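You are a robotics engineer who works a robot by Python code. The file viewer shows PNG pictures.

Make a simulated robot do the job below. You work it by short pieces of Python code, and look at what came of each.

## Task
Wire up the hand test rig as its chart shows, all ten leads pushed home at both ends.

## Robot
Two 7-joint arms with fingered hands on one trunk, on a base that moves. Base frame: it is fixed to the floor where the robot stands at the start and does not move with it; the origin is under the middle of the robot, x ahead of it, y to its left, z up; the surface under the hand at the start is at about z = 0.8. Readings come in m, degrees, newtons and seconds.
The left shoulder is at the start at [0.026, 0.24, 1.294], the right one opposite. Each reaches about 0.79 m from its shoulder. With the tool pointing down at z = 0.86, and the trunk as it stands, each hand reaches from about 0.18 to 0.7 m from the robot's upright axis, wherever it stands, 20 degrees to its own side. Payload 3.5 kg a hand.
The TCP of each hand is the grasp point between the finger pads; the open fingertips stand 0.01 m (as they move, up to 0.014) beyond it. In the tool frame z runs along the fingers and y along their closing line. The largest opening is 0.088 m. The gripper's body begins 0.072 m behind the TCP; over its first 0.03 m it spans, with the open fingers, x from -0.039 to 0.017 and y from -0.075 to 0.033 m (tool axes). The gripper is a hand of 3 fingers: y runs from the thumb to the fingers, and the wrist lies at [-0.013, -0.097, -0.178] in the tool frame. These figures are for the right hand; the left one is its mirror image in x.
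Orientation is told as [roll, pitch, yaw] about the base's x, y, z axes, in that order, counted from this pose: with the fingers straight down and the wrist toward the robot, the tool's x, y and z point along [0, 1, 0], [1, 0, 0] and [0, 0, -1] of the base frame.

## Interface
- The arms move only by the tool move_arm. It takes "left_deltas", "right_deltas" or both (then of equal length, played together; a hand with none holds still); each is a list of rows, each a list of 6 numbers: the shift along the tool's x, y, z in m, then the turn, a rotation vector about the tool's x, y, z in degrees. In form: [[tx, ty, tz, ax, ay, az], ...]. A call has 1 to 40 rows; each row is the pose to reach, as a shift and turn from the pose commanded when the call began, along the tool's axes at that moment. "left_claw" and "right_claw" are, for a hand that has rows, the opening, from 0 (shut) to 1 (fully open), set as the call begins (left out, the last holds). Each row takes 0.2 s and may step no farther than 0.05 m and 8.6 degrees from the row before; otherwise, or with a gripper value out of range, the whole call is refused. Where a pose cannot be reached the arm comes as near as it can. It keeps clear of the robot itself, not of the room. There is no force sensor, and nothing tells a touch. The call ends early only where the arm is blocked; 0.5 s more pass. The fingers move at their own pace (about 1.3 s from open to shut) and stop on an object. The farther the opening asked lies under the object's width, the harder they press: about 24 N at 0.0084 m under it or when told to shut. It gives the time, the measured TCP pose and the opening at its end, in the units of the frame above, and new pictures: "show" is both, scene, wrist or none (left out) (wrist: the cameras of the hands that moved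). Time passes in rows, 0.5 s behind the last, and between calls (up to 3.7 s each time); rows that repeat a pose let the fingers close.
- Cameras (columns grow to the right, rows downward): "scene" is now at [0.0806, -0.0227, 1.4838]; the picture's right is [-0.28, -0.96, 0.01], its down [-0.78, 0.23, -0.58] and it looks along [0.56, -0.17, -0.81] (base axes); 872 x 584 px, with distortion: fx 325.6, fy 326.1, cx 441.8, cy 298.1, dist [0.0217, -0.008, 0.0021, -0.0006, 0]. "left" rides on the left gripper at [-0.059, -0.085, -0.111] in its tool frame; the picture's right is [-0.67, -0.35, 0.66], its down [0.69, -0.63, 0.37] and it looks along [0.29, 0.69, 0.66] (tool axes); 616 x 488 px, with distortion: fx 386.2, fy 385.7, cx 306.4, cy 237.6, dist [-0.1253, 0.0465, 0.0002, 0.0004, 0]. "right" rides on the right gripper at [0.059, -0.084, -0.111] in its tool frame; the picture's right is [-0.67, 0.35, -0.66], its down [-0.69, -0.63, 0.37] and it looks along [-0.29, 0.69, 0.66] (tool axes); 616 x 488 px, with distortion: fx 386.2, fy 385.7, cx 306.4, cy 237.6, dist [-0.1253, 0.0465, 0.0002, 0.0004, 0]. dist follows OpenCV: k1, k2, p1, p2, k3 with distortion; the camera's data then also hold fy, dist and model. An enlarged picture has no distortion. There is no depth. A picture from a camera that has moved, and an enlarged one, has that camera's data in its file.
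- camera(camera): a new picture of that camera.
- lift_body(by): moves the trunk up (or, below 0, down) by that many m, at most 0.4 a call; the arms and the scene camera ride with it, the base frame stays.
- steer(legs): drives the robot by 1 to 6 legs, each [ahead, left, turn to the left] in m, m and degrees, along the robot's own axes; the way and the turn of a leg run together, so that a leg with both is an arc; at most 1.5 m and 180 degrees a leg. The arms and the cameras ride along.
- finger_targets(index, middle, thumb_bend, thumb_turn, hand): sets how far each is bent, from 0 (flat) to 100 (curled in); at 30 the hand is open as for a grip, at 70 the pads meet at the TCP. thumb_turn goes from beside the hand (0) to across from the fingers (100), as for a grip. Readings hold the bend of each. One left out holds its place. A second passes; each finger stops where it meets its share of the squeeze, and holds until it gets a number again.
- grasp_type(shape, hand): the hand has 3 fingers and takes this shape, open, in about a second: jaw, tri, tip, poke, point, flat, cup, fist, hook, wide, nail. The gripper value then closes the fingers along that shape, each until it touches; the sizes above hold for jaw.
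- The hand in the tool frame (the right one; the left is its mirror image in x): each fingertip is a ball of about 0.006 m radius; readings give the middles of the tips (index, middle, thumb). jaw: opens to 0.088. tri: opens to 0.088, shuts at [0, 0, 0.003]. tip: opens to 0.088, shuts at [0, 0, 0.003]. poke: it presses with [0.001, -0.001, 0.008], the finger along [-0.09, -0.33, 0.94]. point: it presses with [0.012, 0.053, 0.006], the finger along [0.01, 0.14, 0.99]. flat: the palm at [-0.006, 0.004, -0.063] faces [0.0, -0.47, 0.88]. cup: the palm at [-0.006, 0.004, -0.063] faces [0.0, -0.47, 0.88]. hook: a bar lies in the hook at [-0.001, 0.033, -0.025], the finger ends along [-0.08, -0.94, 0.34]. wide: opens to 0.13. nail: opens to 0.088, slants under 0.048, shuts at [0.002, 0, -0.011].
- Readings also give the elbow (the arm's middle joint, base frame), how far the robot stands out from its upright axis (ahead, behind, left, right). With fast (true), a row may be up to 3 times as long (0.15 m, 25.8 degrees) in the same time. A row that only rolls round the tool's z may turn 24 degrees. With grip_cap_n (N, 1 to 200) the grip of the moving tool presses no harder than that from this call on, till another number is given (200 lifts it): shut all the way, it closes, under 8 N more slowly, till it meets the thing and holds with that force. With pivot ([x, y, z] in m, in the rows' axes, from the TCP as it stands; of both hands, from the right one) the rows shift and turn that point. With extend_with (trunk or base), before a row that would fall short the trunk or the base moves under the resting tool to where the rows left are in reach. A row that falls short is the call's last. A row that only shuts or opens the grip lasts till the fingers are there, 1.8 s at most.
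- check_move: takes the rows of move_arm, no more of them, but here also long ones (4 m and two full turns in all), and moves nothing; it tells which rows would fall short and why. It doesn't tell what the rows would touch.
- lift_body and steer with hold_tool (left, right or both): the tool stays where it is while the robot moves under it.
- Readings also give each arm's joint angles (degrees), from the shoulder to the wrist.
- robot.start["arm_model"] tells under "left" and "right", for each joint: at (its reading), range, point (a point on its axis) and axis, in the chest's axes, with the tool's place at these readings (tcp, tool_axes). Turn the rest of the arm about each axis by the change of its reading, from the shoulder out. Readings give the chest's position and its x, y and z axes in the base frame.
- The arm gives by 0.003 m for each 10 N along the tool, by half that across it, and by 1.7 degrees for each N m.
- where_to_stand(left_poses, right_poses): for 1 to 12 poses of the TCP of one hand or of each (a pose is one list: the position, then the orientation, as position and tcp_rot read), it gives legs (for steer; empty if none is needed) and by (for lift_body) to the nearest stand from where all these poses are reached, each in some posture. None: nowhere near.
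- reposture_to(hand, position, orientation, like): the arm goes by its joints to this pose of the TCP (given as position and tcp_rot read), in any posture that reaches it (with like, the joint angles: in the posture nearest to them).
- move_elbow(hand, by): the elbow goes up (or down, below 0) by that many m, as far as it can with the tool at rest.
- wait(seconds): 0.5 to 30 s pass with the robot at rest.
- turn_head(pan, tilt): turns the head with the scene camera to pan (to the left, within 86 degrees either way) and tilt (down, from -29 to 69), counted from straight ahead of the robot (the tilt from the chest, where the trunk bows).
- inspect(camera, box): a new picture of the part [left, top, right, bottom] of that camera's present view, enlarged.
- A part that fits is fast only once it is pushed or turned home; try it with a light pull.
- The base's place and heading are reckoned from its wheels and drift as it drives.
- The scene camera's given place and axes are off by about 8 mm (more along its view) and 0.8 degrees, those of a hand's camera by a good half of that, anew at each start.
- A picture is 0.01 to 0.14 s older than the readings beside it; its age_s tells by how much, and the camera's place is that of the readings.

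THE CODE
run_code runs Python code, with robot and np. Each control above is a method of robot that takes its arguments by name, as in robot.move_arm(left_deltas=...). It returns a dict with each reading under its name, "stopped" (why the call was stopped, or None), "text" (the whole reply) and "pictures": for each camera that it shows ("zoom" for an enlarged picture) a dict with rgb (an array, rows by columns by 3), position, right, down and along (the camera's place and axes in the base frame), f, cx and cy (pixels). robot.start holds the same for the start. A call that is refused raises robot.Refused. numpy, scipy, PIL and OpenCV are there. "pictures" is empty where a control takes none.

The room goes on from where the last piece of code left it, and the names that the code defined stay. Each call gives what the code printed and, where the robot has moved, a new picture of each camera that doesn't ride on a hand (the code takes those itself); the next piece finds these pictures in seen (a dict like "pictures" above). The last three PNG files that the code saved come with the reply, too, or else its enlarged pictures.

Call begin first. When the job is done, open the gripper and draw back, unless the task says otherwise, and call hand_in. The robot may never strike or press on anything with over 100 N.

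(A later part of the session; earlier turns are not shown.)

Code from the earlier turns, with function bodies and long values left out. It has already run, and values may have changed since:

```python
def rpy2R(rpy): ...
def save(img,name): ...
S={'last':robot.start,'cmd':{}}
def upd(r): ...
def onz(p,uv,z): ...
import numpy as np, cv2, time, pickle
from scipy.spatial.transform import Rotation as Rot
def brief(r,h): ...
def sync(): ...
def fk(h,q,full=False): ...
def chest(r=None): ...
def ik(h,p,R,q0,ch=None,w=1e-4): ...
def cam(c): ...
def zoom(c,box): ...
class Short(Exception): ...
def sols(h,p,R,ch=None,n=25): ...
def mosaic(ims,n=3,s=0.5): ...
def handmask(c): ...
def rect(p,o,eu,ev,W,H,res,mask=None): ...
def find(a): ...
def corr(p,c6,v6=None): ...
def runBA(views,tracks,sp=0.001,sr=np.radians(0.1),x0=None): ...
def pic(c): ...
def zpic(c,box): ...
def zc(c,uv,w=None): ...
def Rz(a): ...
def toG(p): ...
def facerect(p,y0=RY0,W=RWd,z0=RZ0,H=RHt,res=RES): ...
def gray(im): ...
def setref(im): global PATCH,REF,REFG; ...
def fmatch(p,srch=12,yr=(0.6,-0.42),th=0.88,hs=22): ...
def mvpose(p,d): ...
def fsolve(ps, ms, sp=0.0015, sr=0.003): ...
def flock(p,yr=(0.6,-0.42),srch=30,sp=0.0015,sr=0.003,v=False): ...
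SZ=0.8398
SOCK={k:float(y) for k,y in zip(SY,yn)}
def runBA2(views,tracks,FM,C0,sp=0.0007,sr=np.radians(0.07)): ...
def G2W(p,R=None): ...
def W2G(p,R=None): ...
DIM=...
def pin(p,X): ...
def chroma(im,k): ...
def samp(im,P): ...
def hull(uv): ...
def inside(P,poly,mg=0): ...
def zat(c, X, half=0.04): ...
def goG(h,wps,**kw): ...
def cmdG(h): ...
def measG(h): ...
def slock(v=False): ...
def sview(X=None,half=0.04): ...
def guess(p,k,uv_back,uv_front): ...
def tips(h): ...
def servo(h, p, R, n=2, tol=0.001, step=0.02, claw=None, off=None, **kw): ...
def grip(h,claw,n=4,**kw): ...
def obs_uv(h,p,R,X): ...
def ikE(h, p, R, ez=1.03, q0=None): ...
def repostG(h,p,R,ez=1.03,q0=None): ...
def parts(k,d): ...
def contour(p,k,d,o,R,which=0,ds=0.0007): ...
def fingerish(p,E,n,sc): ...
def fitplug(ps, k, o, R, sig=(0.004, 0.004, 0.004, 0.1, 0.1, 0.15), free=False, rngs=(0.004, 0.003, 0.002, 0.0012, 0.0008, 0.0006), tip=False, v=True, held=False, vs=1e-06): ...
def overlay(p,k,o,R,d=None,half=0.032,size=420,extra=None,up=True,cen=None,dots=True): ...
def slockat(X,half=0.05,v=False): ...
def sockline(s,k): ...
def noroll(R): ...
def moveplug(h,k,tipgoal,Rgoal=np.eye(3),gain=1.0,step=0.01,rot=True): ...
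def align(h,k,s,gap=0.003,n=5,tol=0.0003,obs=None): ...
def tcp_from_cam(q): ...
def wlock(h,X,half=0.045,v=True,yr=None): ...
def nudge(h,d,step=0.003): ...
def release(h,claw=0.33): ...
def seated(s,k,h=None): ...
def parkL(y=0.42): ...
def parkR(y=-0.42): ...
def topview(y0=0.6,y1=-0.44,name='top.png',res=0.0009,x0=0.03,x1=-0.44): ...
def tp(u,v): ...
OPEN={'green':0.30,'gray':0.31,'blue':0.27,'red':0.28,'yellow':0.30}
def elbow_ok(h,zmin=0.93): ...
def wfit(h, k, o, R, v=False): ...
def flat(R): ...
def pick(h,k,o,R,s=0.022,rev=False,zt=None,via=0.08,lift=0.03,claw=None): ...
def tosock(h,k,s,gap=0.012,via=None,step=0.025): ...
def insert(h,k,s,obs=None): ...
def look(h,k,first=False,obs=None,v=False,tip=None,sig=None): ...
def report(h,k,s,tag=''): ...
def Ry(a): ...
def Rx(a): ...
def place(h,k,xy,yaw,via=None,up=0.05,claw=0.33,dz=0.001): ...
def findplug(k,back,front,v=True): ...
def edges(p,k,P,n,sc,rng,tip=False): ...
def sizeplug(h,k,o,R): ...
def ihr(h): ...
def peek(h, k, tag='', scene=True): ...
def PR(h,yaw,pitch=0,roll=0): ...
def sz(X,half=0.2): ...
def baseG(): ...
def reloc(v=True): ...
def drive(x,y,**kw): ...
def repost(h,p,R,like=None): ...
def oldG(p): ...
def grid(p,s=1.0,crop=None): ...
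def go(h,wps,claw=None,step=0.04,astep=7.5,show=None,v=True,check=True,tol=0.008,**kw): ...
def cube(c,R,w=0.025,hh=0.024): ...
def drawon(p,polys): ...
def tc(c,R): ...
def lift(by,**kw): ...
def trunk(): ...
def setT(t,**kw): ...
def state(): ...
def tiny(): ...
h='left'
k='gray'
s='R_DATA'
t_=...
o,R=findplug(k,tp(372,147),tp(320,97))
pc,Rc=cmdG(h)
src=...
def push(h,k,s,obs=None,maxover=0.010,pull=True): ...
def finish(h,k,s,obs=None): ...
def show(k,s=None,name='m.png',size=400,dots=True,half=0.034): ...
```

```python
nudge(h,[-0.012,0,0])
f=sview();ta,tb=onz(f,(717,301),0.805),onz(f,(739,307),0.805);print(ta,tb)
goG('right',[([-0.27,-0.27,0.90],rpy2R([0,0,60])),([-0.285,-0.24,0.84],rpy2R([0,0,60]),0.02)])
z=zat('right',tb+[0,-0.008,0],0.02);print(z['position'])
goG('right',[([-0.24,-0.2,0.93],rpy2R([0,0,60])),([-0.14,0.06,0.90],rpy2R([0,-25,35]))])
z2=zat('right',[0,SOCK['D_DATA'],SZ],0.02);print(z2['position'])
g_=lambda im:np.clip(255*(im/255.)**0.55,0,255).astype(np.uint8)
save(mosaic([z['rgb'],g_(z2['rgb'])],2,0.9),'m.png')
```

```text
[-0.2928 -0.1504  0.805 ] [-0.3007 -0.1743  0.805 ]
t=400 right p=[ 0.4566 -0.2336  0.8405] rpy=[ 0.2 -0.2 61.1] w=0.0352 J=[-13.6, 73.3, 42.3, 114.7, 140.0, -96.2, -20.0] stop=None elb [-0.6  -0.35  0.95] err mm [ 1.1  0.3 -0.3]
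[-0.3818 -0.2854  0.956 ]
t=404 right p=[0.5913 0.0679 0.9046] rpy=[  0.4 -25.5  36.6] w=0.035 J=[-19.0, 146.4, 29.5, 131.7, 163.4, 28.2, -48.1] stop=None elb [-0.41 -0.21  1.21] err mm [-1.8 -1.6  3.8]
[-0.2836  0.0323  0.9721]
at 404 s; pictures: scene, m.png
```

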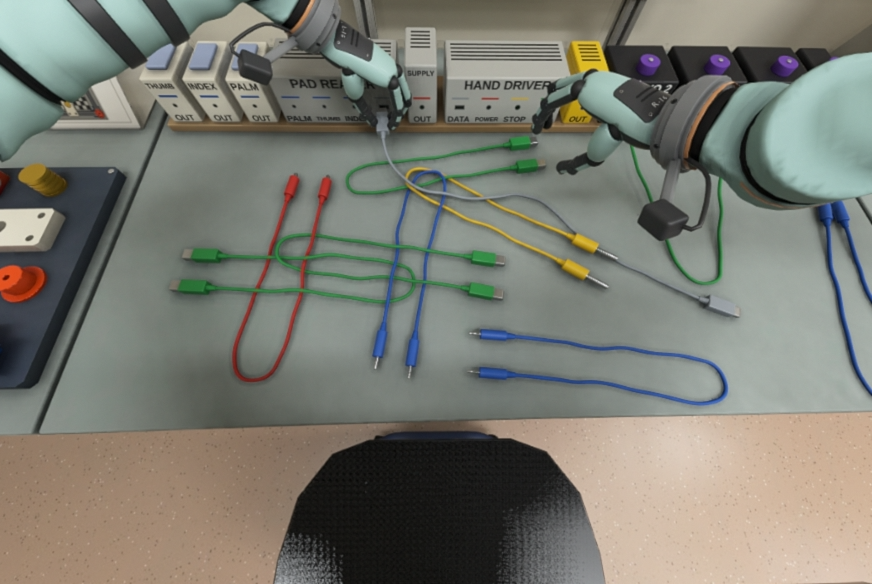

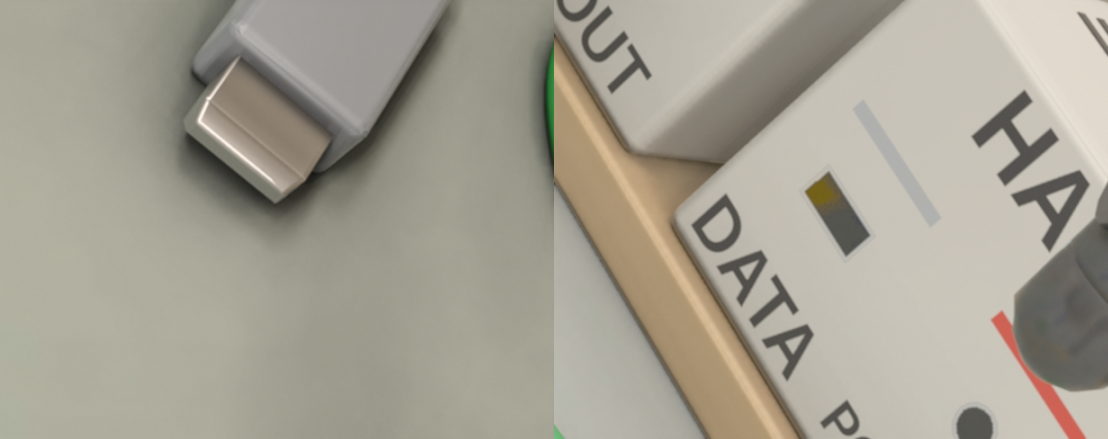

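```python
goG('right',[([-0.2,-0.1,0.96],rpy2R([0,-10,50])),([-0.24,-0.22,0.98],rpy2R([0,0,55]))]);
pc,Rc=cmdG(h)
look(h,k,first=True);report(h,k,s)
place(h,k,[-0.038,0.312],45,via=[(pc+[-0.015,0.01,0],Rc,0.01)],up=0.03,claw=0.29,dz=0.0005)
goG(h,[([-0.1,0.40,0.93],PR(h,40))],v=False)
o,R=findplug(k,[-0.059,0.291,0],[-0.038,0.312,0])
pick(h,k,o,R,s=0.020,tilt=2,claw=0.29,lift=0,via=0.09,press=0.003)
pc,Rc=cmdG(h);goG(h,[(pc+[-0.003,-0.002,0.02],Rc,0.007)],v=False);slock();peek(h,k,'up');show(k,size=330)
```

```text
t=407 right p=[ 0.499  -0.2108  0.9822] rpy=[ 0.  -0.4 56.3] w=0.035 J=[90.3, 125.9, -66.1, 111.1, 164.6, -79.3, -28.3] stop=None elb [-0.57 -0.32  1.14] err mm [-1.   2.   1.4]
 | tip -4.1 1.3 0.7 | gap 13.44 | rpy -1.5 -9.4 2.5 | ih 16.9 -2.2 5.8 | n 74 126 lk 80 med 0.30
fit gray n [152] o [-0.0397  0.3108  0.8054] rpy [-0.   3.1 44.7] sd [0.12 0.09 0.11] med 0.24  
pick n 87 wrist-scene [1.3 1.5 0.2] move [  0.4   0.8 -15.6]
pick n 83 wrist-scene [1.  1.4 0.3] move [ 0.3  1.6 -5.7]
grip z 0.8089 w 0.016 0.016 [[-5.1, 11.9, 3.0], [9.0, 10.2, 3.5], [0.2, -12.5, 2.0]]
up ih [19.9 -2.1  5.5] [0.1 5.5 4.9] n [71, 88] med 0.28 w 0.0149 [ -5.1  11.9   3.    9.9  11.4   3.    0.2 -13.9   1.4]
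at 421 s; pictures: scene, m.png
```

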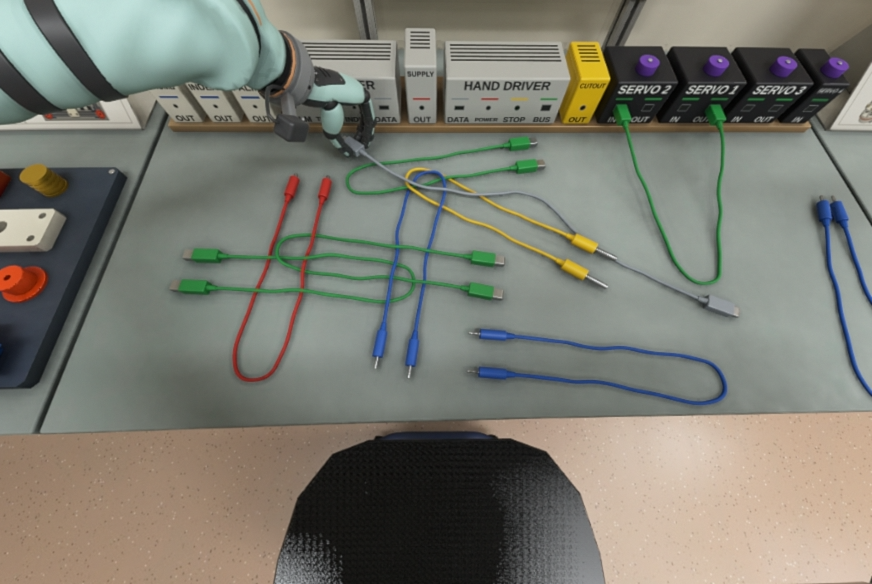

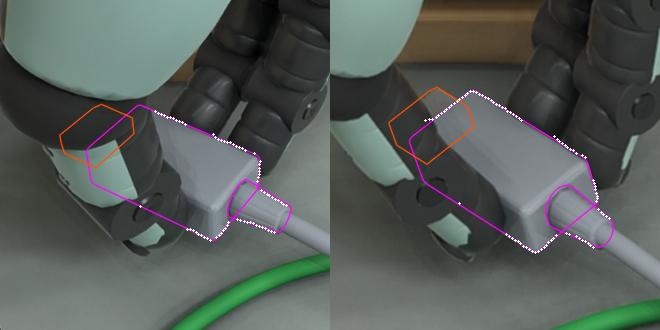

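```python
tosock(h,k,s,via=[(cmdG(h)[0]+[-0.01,-0.005,0.015],cmdG(h)[1],0.01)],step=0.012)
look(h,k,first=True);report(h,k,s)
align(h,k,s,gap=0.007,n=1);print(align(h,k,s,n=5,tol=0.00035))
moveplug(h,k,[0.0022,SOCK[s],SZ],rot=False,step=0.003);look(h,k,tip=());report(h,k,s,'start')
r=grip(h,(0.0167-0.0085)/0.089,n=3);look(h,k,tip=());report(h,k,s,'tight');print(r['left_gripper_width'],np.round(tips(h)*1000,1).ravel())
for i in range(3):
    nudge(h,[0.002,0,0]);look(h,k,tip=());report(h,k,s,'push');print(np.round((cmdG(h)[0]-S['tcpG'][0])*1000,1),np.round(tips(h)*1000,1).ravel())
show(k,s)
```

```text
| tip -12.8 -2.2 1.5 | gap 22.30 | rpy 0.9 0.0 -1.3 | ih 20.1 -1.8 4.9 | n 76 94 lk 59 med 0.37
al | tip -6.8 0.2 0.2 | gap 16.32 | rpy 0.2 -0.9 -0.1 | ih 20.2 -2.0 4.7 | n 66 102 lk 70 med 0.47
al | tip -4.3 0.1 0.7 | gap 13.77 | rpy 0.8 -1.7 0.9 | ih 20.0 -2.0 4.3 | n 78 105 lk 88 med 0.28
al | tip -2.8 0.0 -1.2 | gap 12.25 | rpy -0.1 1.2 0.1 | ih 20.1 -2.1 4.3 | n 80 109 lk 88 med 0.31
al | tip -2.7 0.1 -0.6 | gap 12.20 | rpy -0.3 1.0 -0.5 | ih 19.8 -2.2 4.8 | n 74 110 lk 88 med 0.35
al | tip -4.1 0.5 0.6 | gap 13.59 | rpy 0.6 -0.2 0.5 | ih 19.9 -2.2 4.6 | n 77 106 lk 59 med 0.32
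al | tip -2.4 0.9 -0.8 | gap 11.85 | rpy -1.0 0.7 1.2 | ih 20.1 -2.7 5.2 | n 69 113 lk 49 med 0.41
False
start | tip 1.4 -0.3 -0.1 | gap 8.07 | rpy -1.0 2.3 2.3 | ih 19.2 -2.6 5.8 | n 71 77 lk 90 med 0.44
tight | tip 1.7 -0.0 -0.4 | gap 7.77 | rpy 0.8 2.6 2.6 | ih 19.3 -2.8 6.1 | n 73 79 lk 92 med 0.34
0.0112 [ -5.3  11.8   4.3  10.3  10.4   3.3  -0.8 -13.2   1.6]
push | tip 2.6 -0.2 -0.3 | gap 6.90 | rpy 0.1 3.9 1.8 | ih 18.9 -2.7 6.4 | n 72 88 lk 93 med 0.42
[ 2.5  1.6 -1.6] [ -5.1  11.7   3.    9.2   9.6   3.   -0.8 -13.2   1.6]
push | tip 3.5 -0.1 -0.2 | gap 5.98 | rpy -0.1 3.4 2.3 | ih 18.4 -2.8 6.3 | n 73 76 lk 91 med 0.44
[ 3.1  1.7 -1.7] [ -5.1  11.7   3.    9.5  10.1   2.9  -0.8 -13.2   1.6]
push | tip 4.4 -0.2 -0.1 | gap 5.01 | rpy 0.5 5.1 2.1 | ih 17.7 -2.4 6.4 | n 72 82 lk 97 med 0.41
[ 3.4  1.4 -2.1] [ -5.1  11.7   3.    9.1  10.8   2.3  -0.8 -13.2   1.6]
at 433 s; pictures: scene, m.png
```

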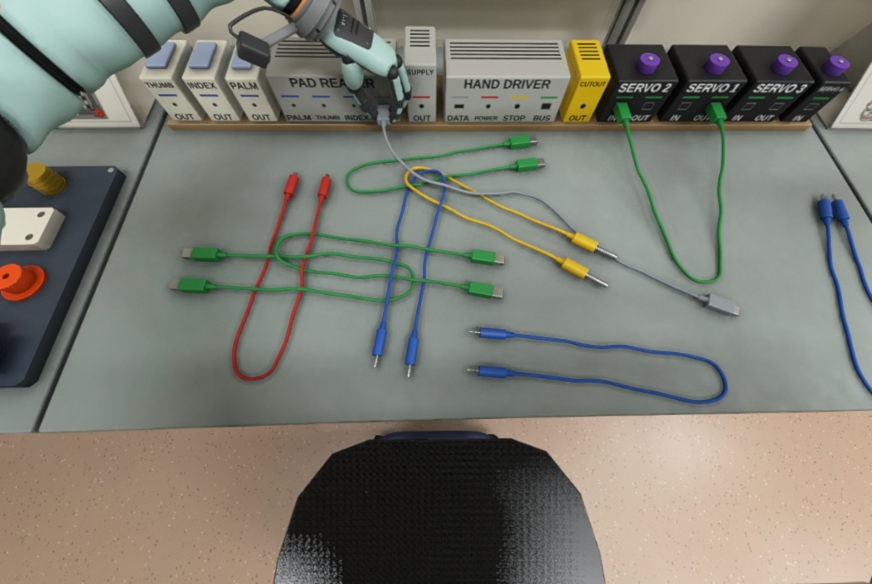

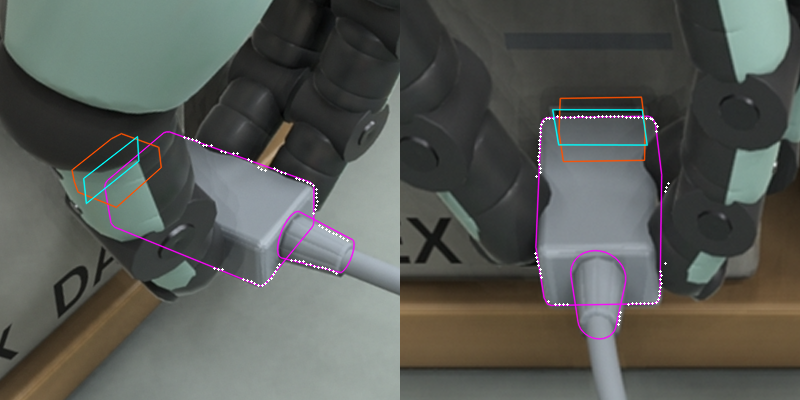

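```python
def pstep(h,k,s,dx,tag='push',gain=0.7):
    o,R=S['plug'];lat=np.zeros(3);lat[1:]=np.clip(np.array([SOCK[s],SZ])-(o-R[:,0]*0.018)[1:],-0.0018,0.0018)*gain
    nudge(h,lat+[dx,0,0]);look(h,k,tip=());report(h,k,s,tag);print('    cmd-tcp',np.round((cmdG(h)[0]-S['tcpG'][0])*1000,1))
for i in range(5):
    pstep(h,k,s,0.002)
    if -S['plug'][0][0]<0.0007 or abs(S['ih'][0][0])<0.013: break
show(k,s)
```

```text
push | tip 6.9 0.1 0.0 | gap 2.57 | rpy -1.5 1.4 2.7 | ih 18.0 -2.2 5.5 | n 67 89 lk 80 med 0.42
    cmd-tcp [ 3.2  1.8 -1.9]
push | tip 8.7 0.2 0.0 | gap 0.75 | rpy -0.5 -0.2 1.5 | ih 18.0 -1.8 4.7 | n 65 90 lk 50 med 0.39
    cmd-tcp [ 3.3  2.  -1.4]
push | tip 9.4 0.1 -0.1 | gap 0.15 | rpy -0.9 0.9 0.0 | ih 17.2 -1.3 4.7 | n 75 91 lk 64 med 0.43
    cmd-tcp [ 3.8  1.8 -1.5]
at 434 s; pictures: scene, m.png
```

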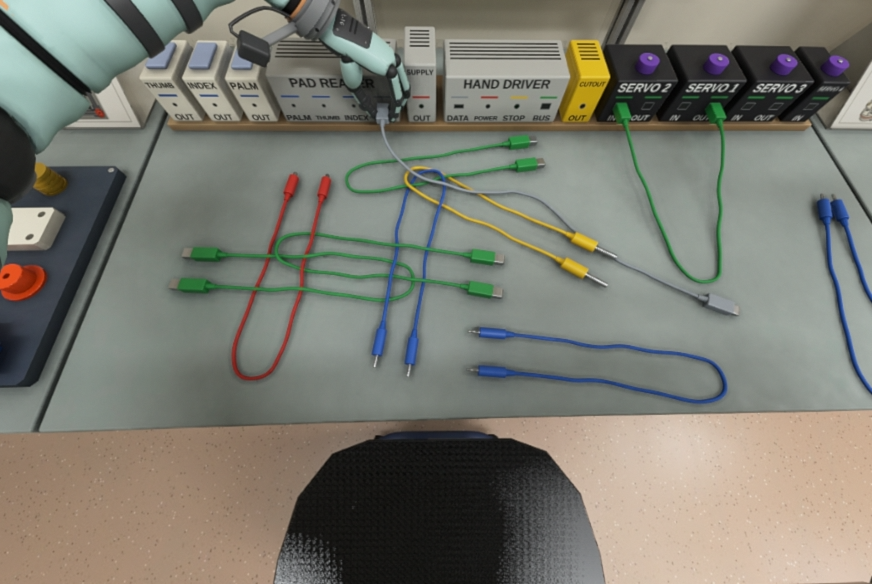

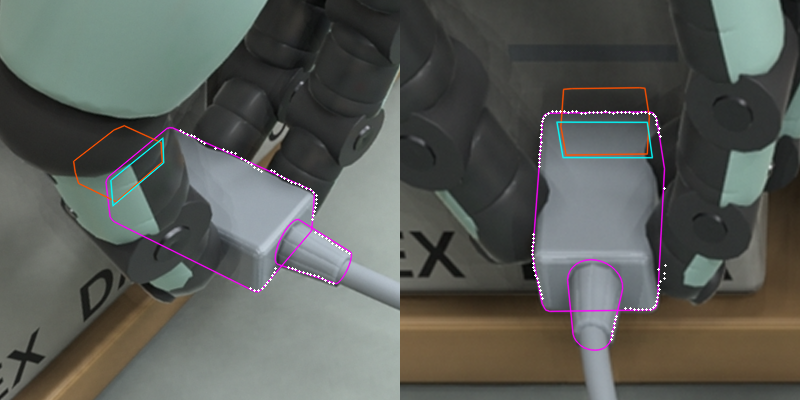

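```python
src=r'''
def push(h,k,s,obs=None,maxover=0.011,pull=True,resume=False):
    Lt=DIM[k][3];tipx=lambda:S['plug'][0][0]+Lt;gapf=lambda:-S['plug'][0][0]
    if not resume: S['p0']=(S['plug'][0][0],cmdG(h)[0][0])
    x0,c0=S['p0'];over=lambda:(cmdG(h)[0][0]-c0)-(S['plug'][0][0]-x0);log=[]
    def lk(tag):
        look(h,k,obs=obs,tip=());o,R=S['plug'];a=Rot.from_matrix(R).as_euler('xyz',degrees=True)
        log.append('%s g%.1f ov%.1f ih%.1f p%.0f y%.0f'%(tag,gapf()*1000,over()*1000,abs(S['ih'][0][0])*1000,a[1],a[2]))
    def end(ok,msg): print(' | '.join(log));report(h,k,s,msg);return ok
    def step(dx,gain=0.7):
        o,R=S['plug'];lat=np.zeros(3)
        if tipx()>0.001: lat[1:]=np.clip(np.array([SOCK[s],SZ])-(o-R[:,0]*0.018)[1:],-0.0018,0.0018)*gain
        nudge(h,lat+[dx,0,0])
    if not resume:
        moveplug(h,k,[0.003,SOCK[s],SZ],rot=False,step=0.003);lk('start')
        if tipx()<0.0012:
            step(0.0018);lk('s2')
            if tipx()<0.0012: return end(False,'MISS')
        grip(h,max(0,(DIM[k][1]-0.0085)/0.089),n=3);lk('tight')
    for i in range(18):
        if gapf()<0.0007: break
        if tipx()<0.003 and over()>0.006: return end(False,'MISS')
        if over()>maxover or abs(S['ih'][0][0])<0.012: return end(False,'TOO HARD')
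        step(min(0.005,max(0.0022,gapf()-0.003)) if tipx()>0.004 else 0.0022);lk('')
    g0=gapf();still=0
    for i in range(4):
        if over()>maxover-0.001 or abs(S['ih'][0][0])<0.013: break
        step(0.0018,0.4);lk('home?');still=still+1 if g0-gapf()<0.0002 else 0;g0=gapf()
        if still and over()>0.006: break
    if gapf()>0.0009: return end(False,'NOT HOME')
    if pull:
        nudge(h,[-min(over()+0.0005,0.0075),0,0]);lk('pull')
        if gapf()>0.0011: return end(False,'CAME OUT')
        nudge(h,[0.001,0,0])
    return end(True,'HOME')
def align(h,k,s,gap=0.003,n=5,tol=0.0003,obs=None,gain=1.0):
    goal=np.array([-gap,SOCK[s],SZ])
    for i in range(n):
        o,R=S['plug'];a=np.degrees(np.linalg.norm(Rot.from_matrix(R).as_rotvec()))
        moveplug(h,k,goal,rot=a>1.3,gain=gain);look(h,k,obs=obs);o,R=S['plug'];e=o+R[:,0]*DIM[k][3]-goal;a=Rot.from_matrix(R).as_euler('xyz',degrees=True)
        if np.linalg.norm(e[1:])<0.0009 and abs(e[0])<0.002 and abs(a).max()<1.8: report(h,k,s,'al%d'%i);return True
    report(h,k,s,'al-');return False
def insert(h,k,s,obs=None):
    align(h,k,s,gap=0.007,n=1,obs=obs)
    if not align(h,k,s,n=6,obs=obs,gain=0.85): print('NOT ALIGNED');return False
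    return push(h,k,s,obs)
'''
open('/workdir/h26.py','w').write(src);exec(src)
pstep(h,k,s,0.002,gain=0.3);nudge(h,[-0.007,0,0]);look(h,k,tip=());report(h,k,s,'pull');nudge(h,[0.001,0,0])
release(h,0.33);goG(h,[([-0.15,0.36,0.96],PR(h,20))],v=False);seated(s,k);show(k,s,size=330)
```

```text
push | tip 9.4 0.2 0.1 | gap 0.14 | rpy 0.4 0.8 0.3 | ih 16.1 -1.4 4.6 | n 72 95 lk 64 med 0.36
    cmd-tcp [ 4.7  1.9 -1.6]
pull | tip 8.9 0.0 0.1 | gap 0.56 | rpy -0.3 -0.5 -0.8 | ih 18.6 -1.5 4.3 | n 70 87 lk 84 med 0.45
seated R_DATA gap 0.58 dy dz [-0.04  0.09] rpy [-0.  -0.1 -0.9] [151]
at 441 s; pictures: scene, m.png
```

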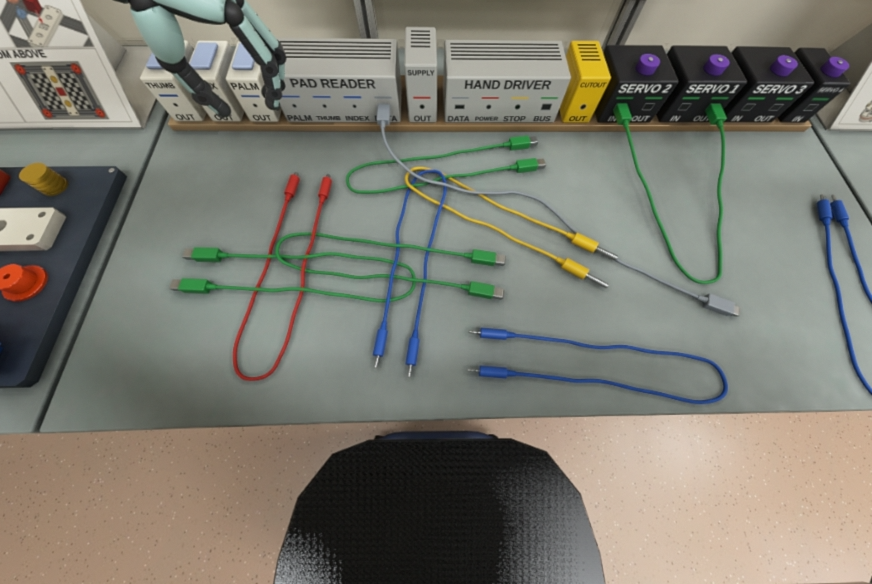

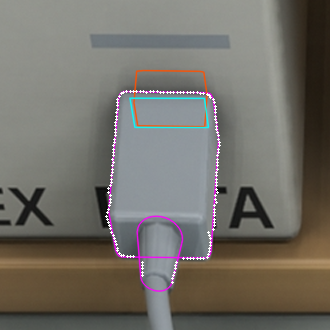

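```python
h='right';s='D_DATA'
setT(-0.14)
o,R=findplug(k,ta,tb)
goG(h,[([-0.27,-0.17,0.98],PR(h,-90))],v=False)
pick(h,k,o,R,s=0.020,tilt=2,claw=0.32,lift=0.02,press=0.003);slock();peek(h,k,'up');show(k,size=330);state()
```

```text
fit gray n [180] o [-0.3029 -0.1701  0.8054] rpy [  -0.2    0.  -114.6] sd [0.09 0.12 0.15] med 0.34  
pick n 96 wrist-scene [ 1.2  1.5 -0.4] move [  2.4   1.6 -15.6]
pick n 93 wrist-scene [ 1.5  0.2 -0.2] move [ 0.6  0.6 -7.5]
grip z 0.8094 w 0.0147 0.0131 [[5.3, 12.2, 2.8], [-9.9, 11.4, 2.9], [0.1, -13.6, 2.7]]
up ih [-23.   -1.5   4.3] [-1.8  2.  -0.3] n [58, 31] med 0.43 w 0.0131 [  5.3  12.2   2.8  -9.9  11.4   2.9   0.1 -13.6   2.7]
trunk -0.140 base [-0.657  0.188 -0.918] l [-0.15   0.361  1.075] ez 1.18 J [79, 71, -49, 101, 133, -83, 2] r [-0.292 -0.149  0.825] ez 1.06 J [13, 76, -32, 138, 51, -97, 116]
at 453 s; pictures: scene, m.png
```

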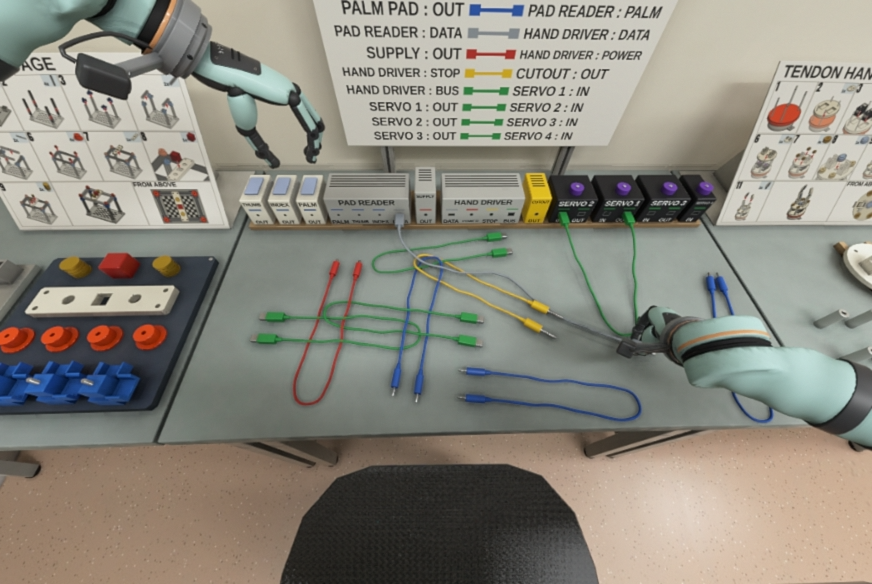

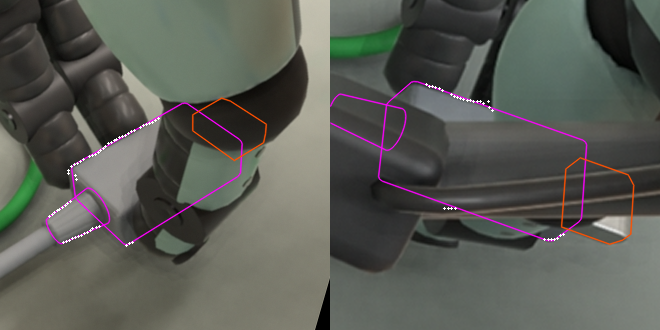

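```python
goG(h,[([-0.25,-0.12,0.95],PR(h,-80,10),0.03),([-0.2,0.0,1.10],PR(h,-30,15),0.03),([-0.2,0.14,1.14],PR(h,0,15),0.03)],v=False)
im=[pic('scene')['rgb']]
goG(h,[([-0.2,0.15,1.04],PR(h,0,8),0.02)],v=False);setT(-0.26)
goG(h,[([-0.12,0.15,0.88],PR(h,0,3),0.02)],v=False)
S['ih']=(np.array([-0.020,-0.001,0.0045]),S['ih'][1])
tosock(h,k,s,step=0.015);look(h,k,first=True);report(h,k,s);show(k,s,size=330)
```

```text
| tip -8.8 -2.4 -2.7 | gap 18.32 | rpy 0.3 0.5 -0.6 | ih -22.6 -1.4 4.5 | n 64 106 lk 56 med 0.27
at 467 s; pictures: scene, m.png
```

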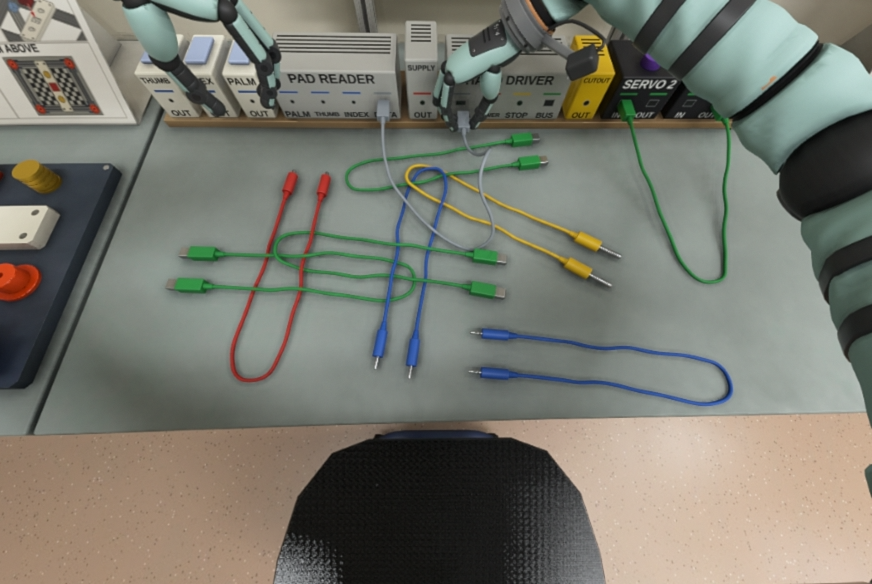

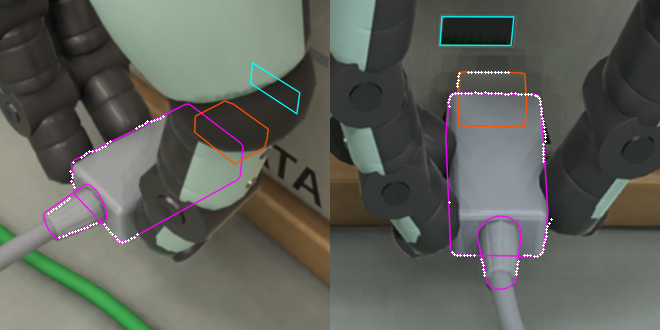

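```python
src=r'''
def finish(h,k,s,obs=None,pull=False,resume=False):
    ok=True
    if not resume:
        align(h,k,s,gap=0.007,n=1,obs=obs);ok=align(h,k,s,n=6,obs=obs,gain=0.85)
    ok=ok and push(h,k,s,obs,pull=pull,resume=resume);print('OK' if ok else 'FAILED',np.round(tips(h)*1000,1).ravel())
    if ok:
        if not pull:
            ov=(cmdG(h)[0][0]-S['p0'][1])-(S['plug'][0][0]-S['p0'][0]);nudge(h,[-max(0,min(ov-0.003,0.004)),0,0])
        release(h,OPEN[k]+0.03);seated(s,k)
    show(k,s,size=300);return ok
'''
open('/workdir/h27.py','w').write(src);exec(src)
finish(h,k,s)
```

```text
al0 | tip -5.7 0.8 -0.4 | gap 15.20 | rpy 0.5 0.3 -0.8 | ih -22.7 -1.5 4.6 | n 62 107 lk 55 med 0.34
al1 | tip -2.8 -0.2 -0.2 | gap 12.30 | rpy 0.2 0.9 -0.8 | ih -22.6 -1.6 4.6 | n 61 111 lk 54 med 0.24
start g8.3 ov1.8 ih21.5 p1 y-2 | tight g8.2 ov1.7 ih21.7 p1 y-3 |  g7.1 ov2.8 ih21.2 p0 y-1 |  g6.6 ov4.5 ih20.8 p1 y-1 |  g5.4 ov5.5 ih20.0 p2 y-2 |  g4.6 ov7.1 ih19.3 p3 y-1 |  g0.1 ov4.9 ih18.3 p2 y1 | home? g0.2 ov6.8 ih17.6 p1 y1
HOME | tip 9.3 -0.2 -0.2 | gap 0.23 | rpy -2.0 1.1 1.0 | ih -17.6 -0.5 2.8 | n 59 98 lk 78 med 0.31
OK [  4.9   9.4   2.8  -9.1  10.    2.   -1.3 -10.1   1.7]
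seated D_DATA gap 0.10 dy dz [-0.49 -0.08] rpy [-1.2  2.1  2.1] [145]
at 480 s; pictures: scene, m.png
```

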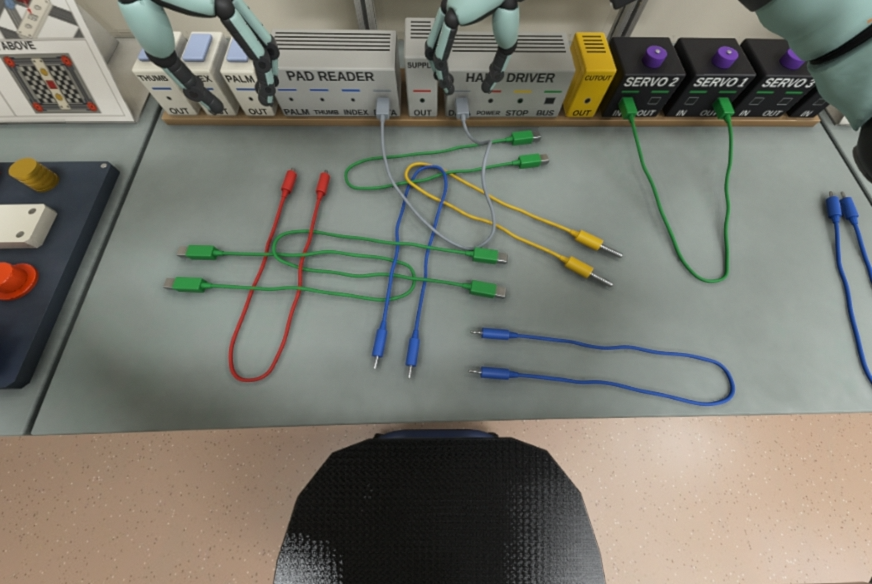

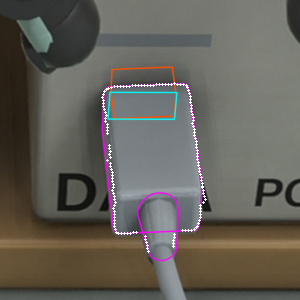

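```python
goG('right',[([-0.18,0.0,0.98],PR('right',-30))],v=False);goG('left',[([-0.2,0.42,1.0],PR('left',35))],v=False)
f=sview();a,b=onz(f,(472,289),0.806),onz(f,(496,290),0.806)
setT(-0.12);drive(-0.69,0.19);drive(-0.69,0.36);reloc(False)
k='green';h='right';o,R=findplug(k,a,b)
goG(h,[([-0.26,0.12,0.98],PR(h,-85))],v=False)
pick(h,k,o,R,s=0.018,tilt=0,lift=0.02,under=0.006);peek(h,k,'up',scene=False);show(k,size=300);state()
```

```text
base [-0.687  0.19  -0.818]
base [-0.692  0.36  -0.618]
fit green n [159] o [-0.2769  0.1169  0.8062] rpy [   0.3    0.7 -102.5] sd [0.09 0.14 0.21] med 0.18  
pick n 117 wrist-scene [0.7 0.8 0.4] move [  1.4   2.8 -15.3]
pick n 103 wrist-scene [ 1.4  0.8 -0. ] move [-0.1 -1.2 -7. ]
grip z 0.8085 w 0.011 0.0127 [[4.4, 10.6, 2.6], [-9.3, 9.5, 3.0], [-0.5, -12.2, 1.6]]
up ih [-17.4  -1.5   2.5] [-0.5  0.8 -1.1] n [89] med 0.18 w 0.0127 [  4.4  10.6   2.6  -9.3   9.5   3.   -0.5 -12.2   1.6]
trunk -0.122 base [-0.689  0.357 -0.808] l [-0.232  0.588  1.138] ez 1.22 J [70, 84, -36, 111, 134, -86, 18] r [-0.271  0.135  0.828] ez 1.08 J [50, 64, -71, 128, 51, -95, 124]
at 499 s; pictures: scene, m.png
```

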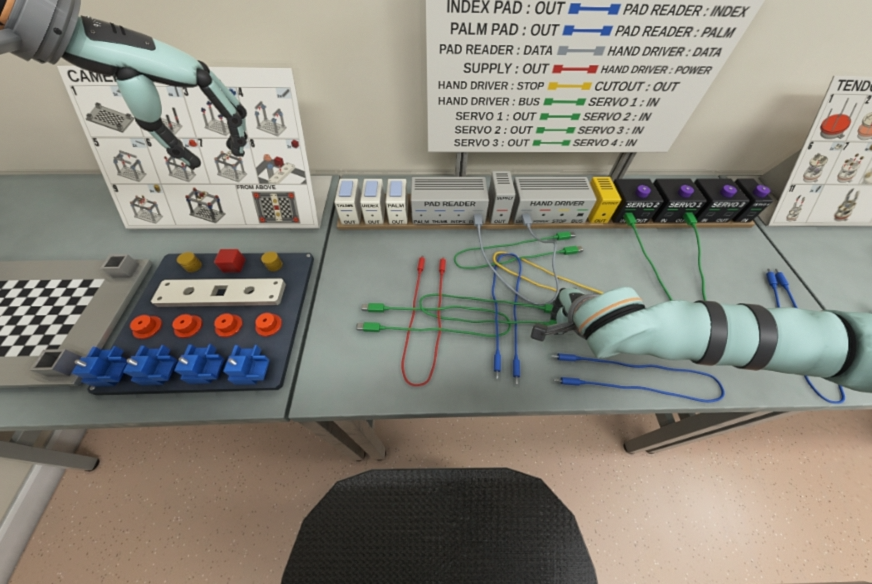

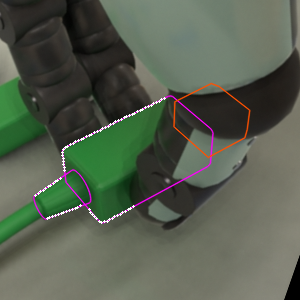

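```python
def tv(X=(-0.22,0.28,0.86),half=0.2): return zat('scene',X,half)['rgb']
def tp_(): return np.round(tips(h)*1000).astype(int).ravel()
ims=[]
goG(h,[([-0.255,0.17,0.93],PR(h,-75,20),0.025),([-0.23,0.22,1.02],PR(h,-45,40),0.025)],v=False);ims.append(tv());print(tp_())
goG(h,[([-0.22,0.24,1.12],PR(h,-25,60),0.02)],v=False);ims.append(tv());print(tp_())
save(mosaic(ims,2,0.6),'m.png');state()
```

```text
[  6  10   3  -9  10   3   0 -12   2]
[  6  10   3  -9  10   3   0 -12   2]
trunk -0.122 base [-0.689  0.357 -0.808] l [-0.232  0.588  1.137] ez 1.22 J [71, 85, -36, 111, 135, -86, 18] r [-0.221  0.239  1.121] ez 1.22 J [90, 65, -65, 142, 64, -96, 45]
at 505 s; pictures: scene, m.png
```

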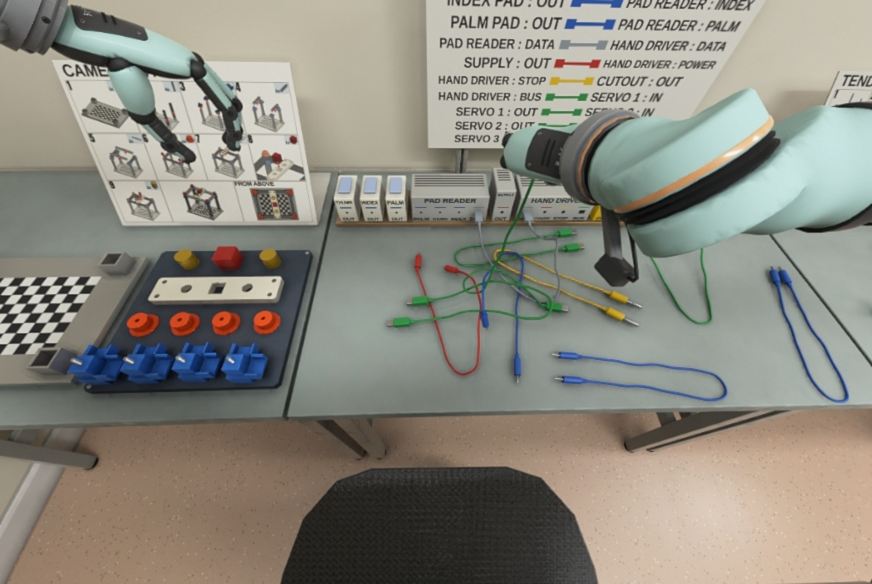

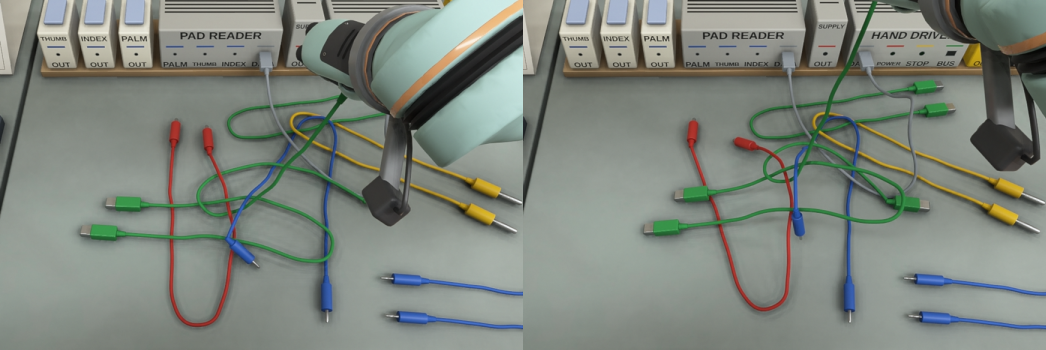

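```python
ims=[]
for i in range(3):
    lift(0.065);ims.append(tv((-0.22,0.28,0.9))[:,100:772]);print(measG(h)[0],tp_())
save(mosaic(ims,3,0.58),'m.png')
```

```text
[-0.2189  0.2378  1.1843] [  6  11   5  -9  10   3   0 -12   2]
[-0.2193  0.2382  1.2505] [  4  10   4 -11  10   3   0 -12   2]
[-0.2197  0.2382  1.3154] [  4  10   4 -11  10   3   0 -12   2]
at 513 s; pictures: scene, m.png
```

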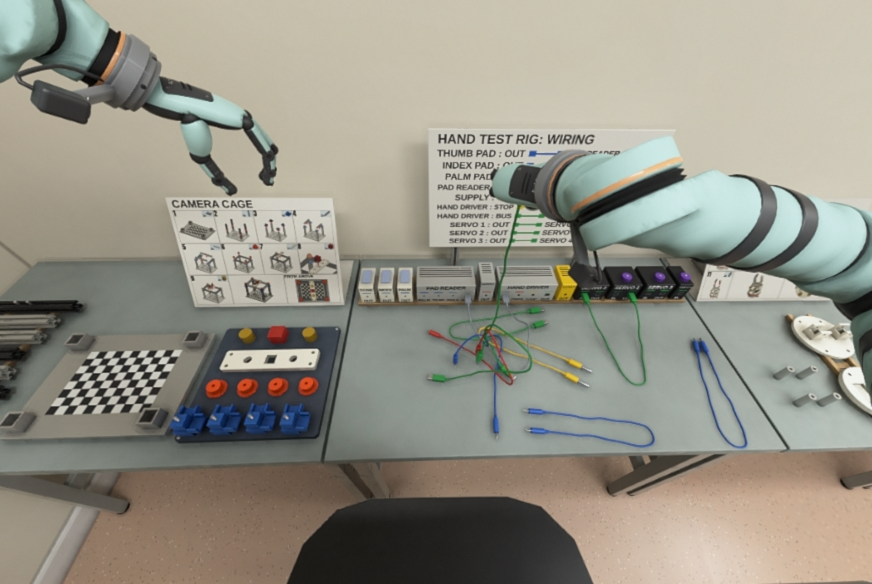

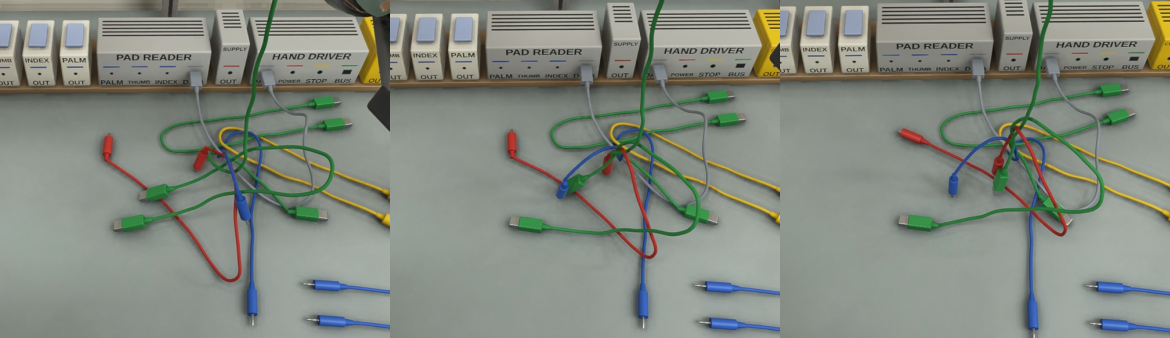

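```python
ims=[tv((-0.22,0.26,0.94),0.1)[:,150:722]]
for i in range(2):
    nudge(h,[0,0,0.045],0.012);ims.append(tv((-0.22,0.26,0.96),0.13)[:,150:722]);print(measG(h)[0],tp_())
save(mosaic(ims,3,0.7),'m.png')
```

```text
[-0.2188  0.2372  1.3605] [  4  10   4  -9  10   2   0 -12   2]
[-0.2182  0.2404  1.4071] [  4  10   4  -9  10   2   1 -13   2]
at 519 s; pictures: scene, m.png
```

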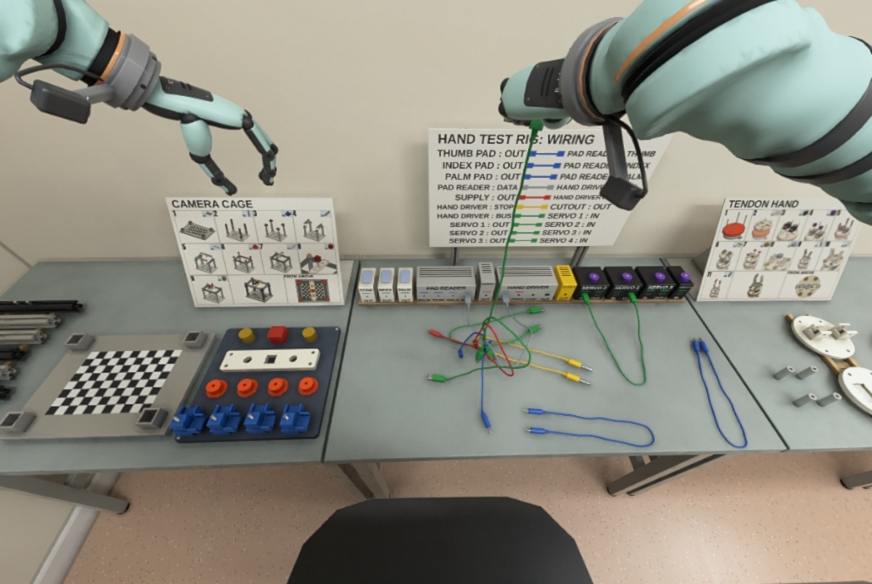

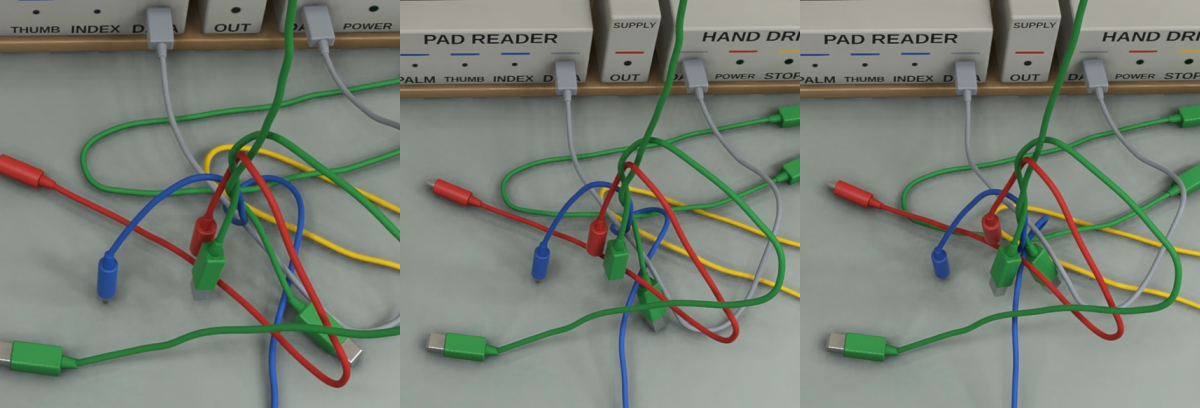

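```python
ims=[]
for i in range(3):
    nudge(h,[0,0,0.03],0.01);ims.append(tv((-0.22,0.26,0.98),0.15)[:,150:722]);print(measG(h)[0],tp_())
save(mosaic(ims,3,0.7),'m.png')
```

```text
[-0.2202  0.241   1.4368] [  6  10   4 -11  10   3   1 -13   2]
[-0.219   0.2383  1.4654] [  5  10   4 -10  10   4   1 -13   2]
[-0.2191  0.2407  1.4936] [  5  10   4 -10  10   4   0 -14   3]
at 528 s; pictures: scene, m.png
```

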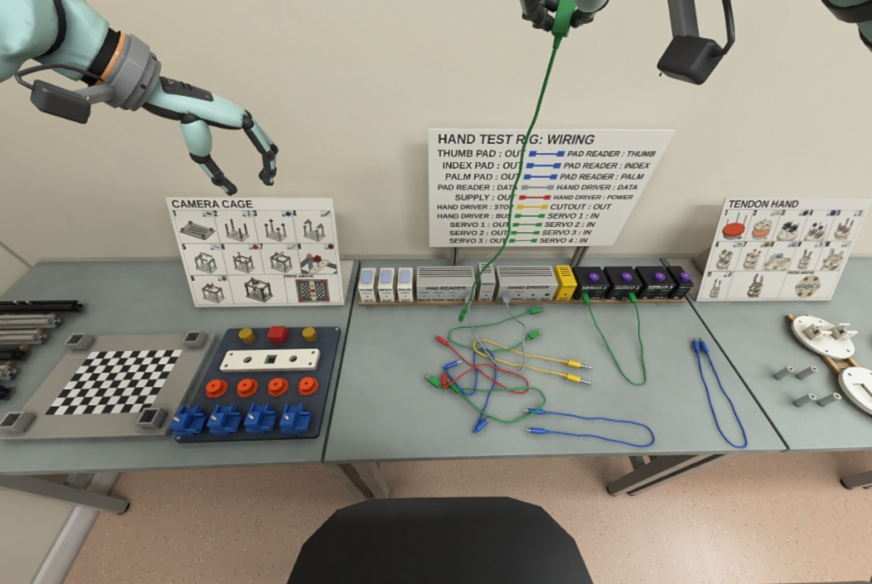

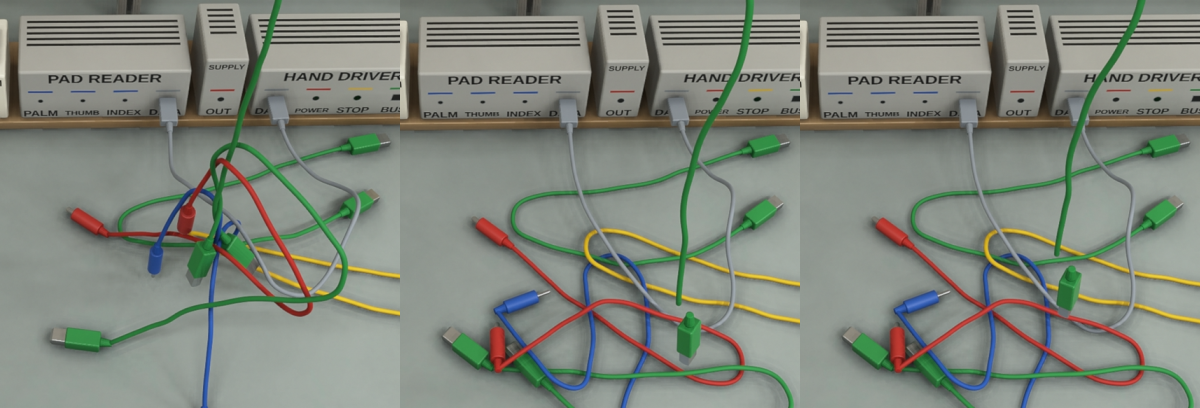

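```python
nudge(h,[0,0,0.03],0.01)
drive(-0.69,-0.08);peek(h,k,'hang',scene=False)
goG(h,[([-0.24,-0.26,1.49],PR(h,-25,60),0.01)],v=False);upd(robot.wait(seconds=3))
ims=[]
for i in range(3): upd(robot.wait(seconds=0.5));ims.append(tv((-0.24,-0.25,0.86),0.13)[:,150:722])
save(mosaic(ims,3,0.5),'m.png');state()
```

```text
base [-0.688 -0.086 -0.808]
hang ih [-17.9  -0.4   2.7] [-0.9 -6.4  2.1] n [93] med 0.29 w 0.0089 [  5.    9.8   3.9 -10.6   9.1   3.9  -0.4 -14.1   3.1]
trunk 0.073 base [-0.688 -0.086 -0.808] l [-0.231  0.149  1.333] ez 1.41 J [68, 77, -41, 103, 132, -87, 15] r [-0.241 -0.258  1.49 ] ez 1.46 J [85, 68, -34, 125, 95, -100, 18]
at 551 s; pictures: scene, m.png
```

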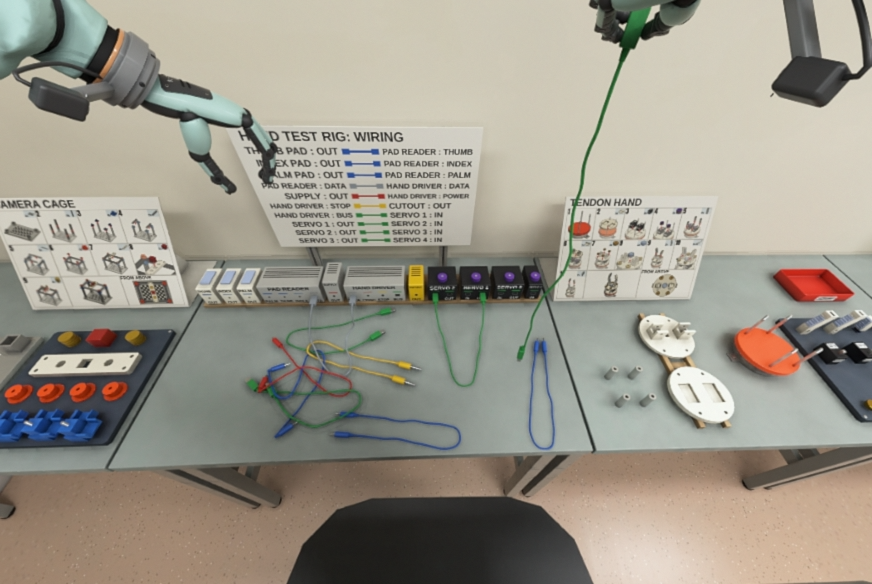

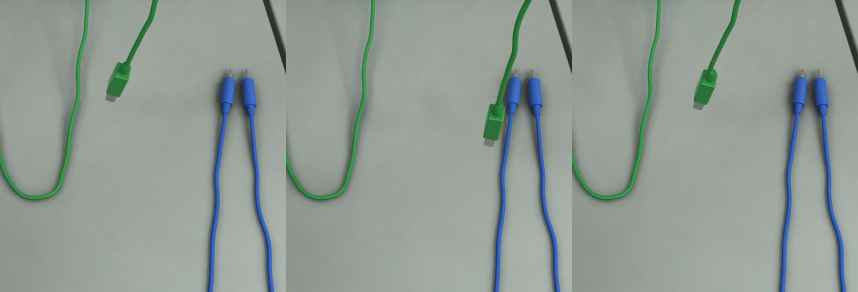

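```python
goG(h,[([-0.27,-0.25,1.40],PR(h,-25,60),0.012),([-0.265,-0.25,1.36],PR(h,-25,60),0.008)],v=False)
ims=[tv((-0.24,-0.22,0.83),0.15)[:,150:722]]
goG(h,[([-0.23,-0.22,1.32],PR(h,-15,50),0.012)],v=False);setT(-0.10)
goG(h,[([-0.19,-0.17,1.08],PR(h,0,30),0.015)],v=False);ims.append(tv((-0.24,-0.22,0.83),0.15)[:,150:722]);state()
save(mosaic(ims,3,0.6),'m.png')
```

```text
trunk -0.100 base [-0.688 -0.086 -0.808] l [-0.231  0.149  1.16 ] ez 1.24 J [70, 83, -37, 110, 134, -86, 17] r [-0.189 -0.17   1.08 ] ez 1.18 J [73, 59, -50, 113, 100, -67, -13]
at 567 s; pictures: scene, m.png
```

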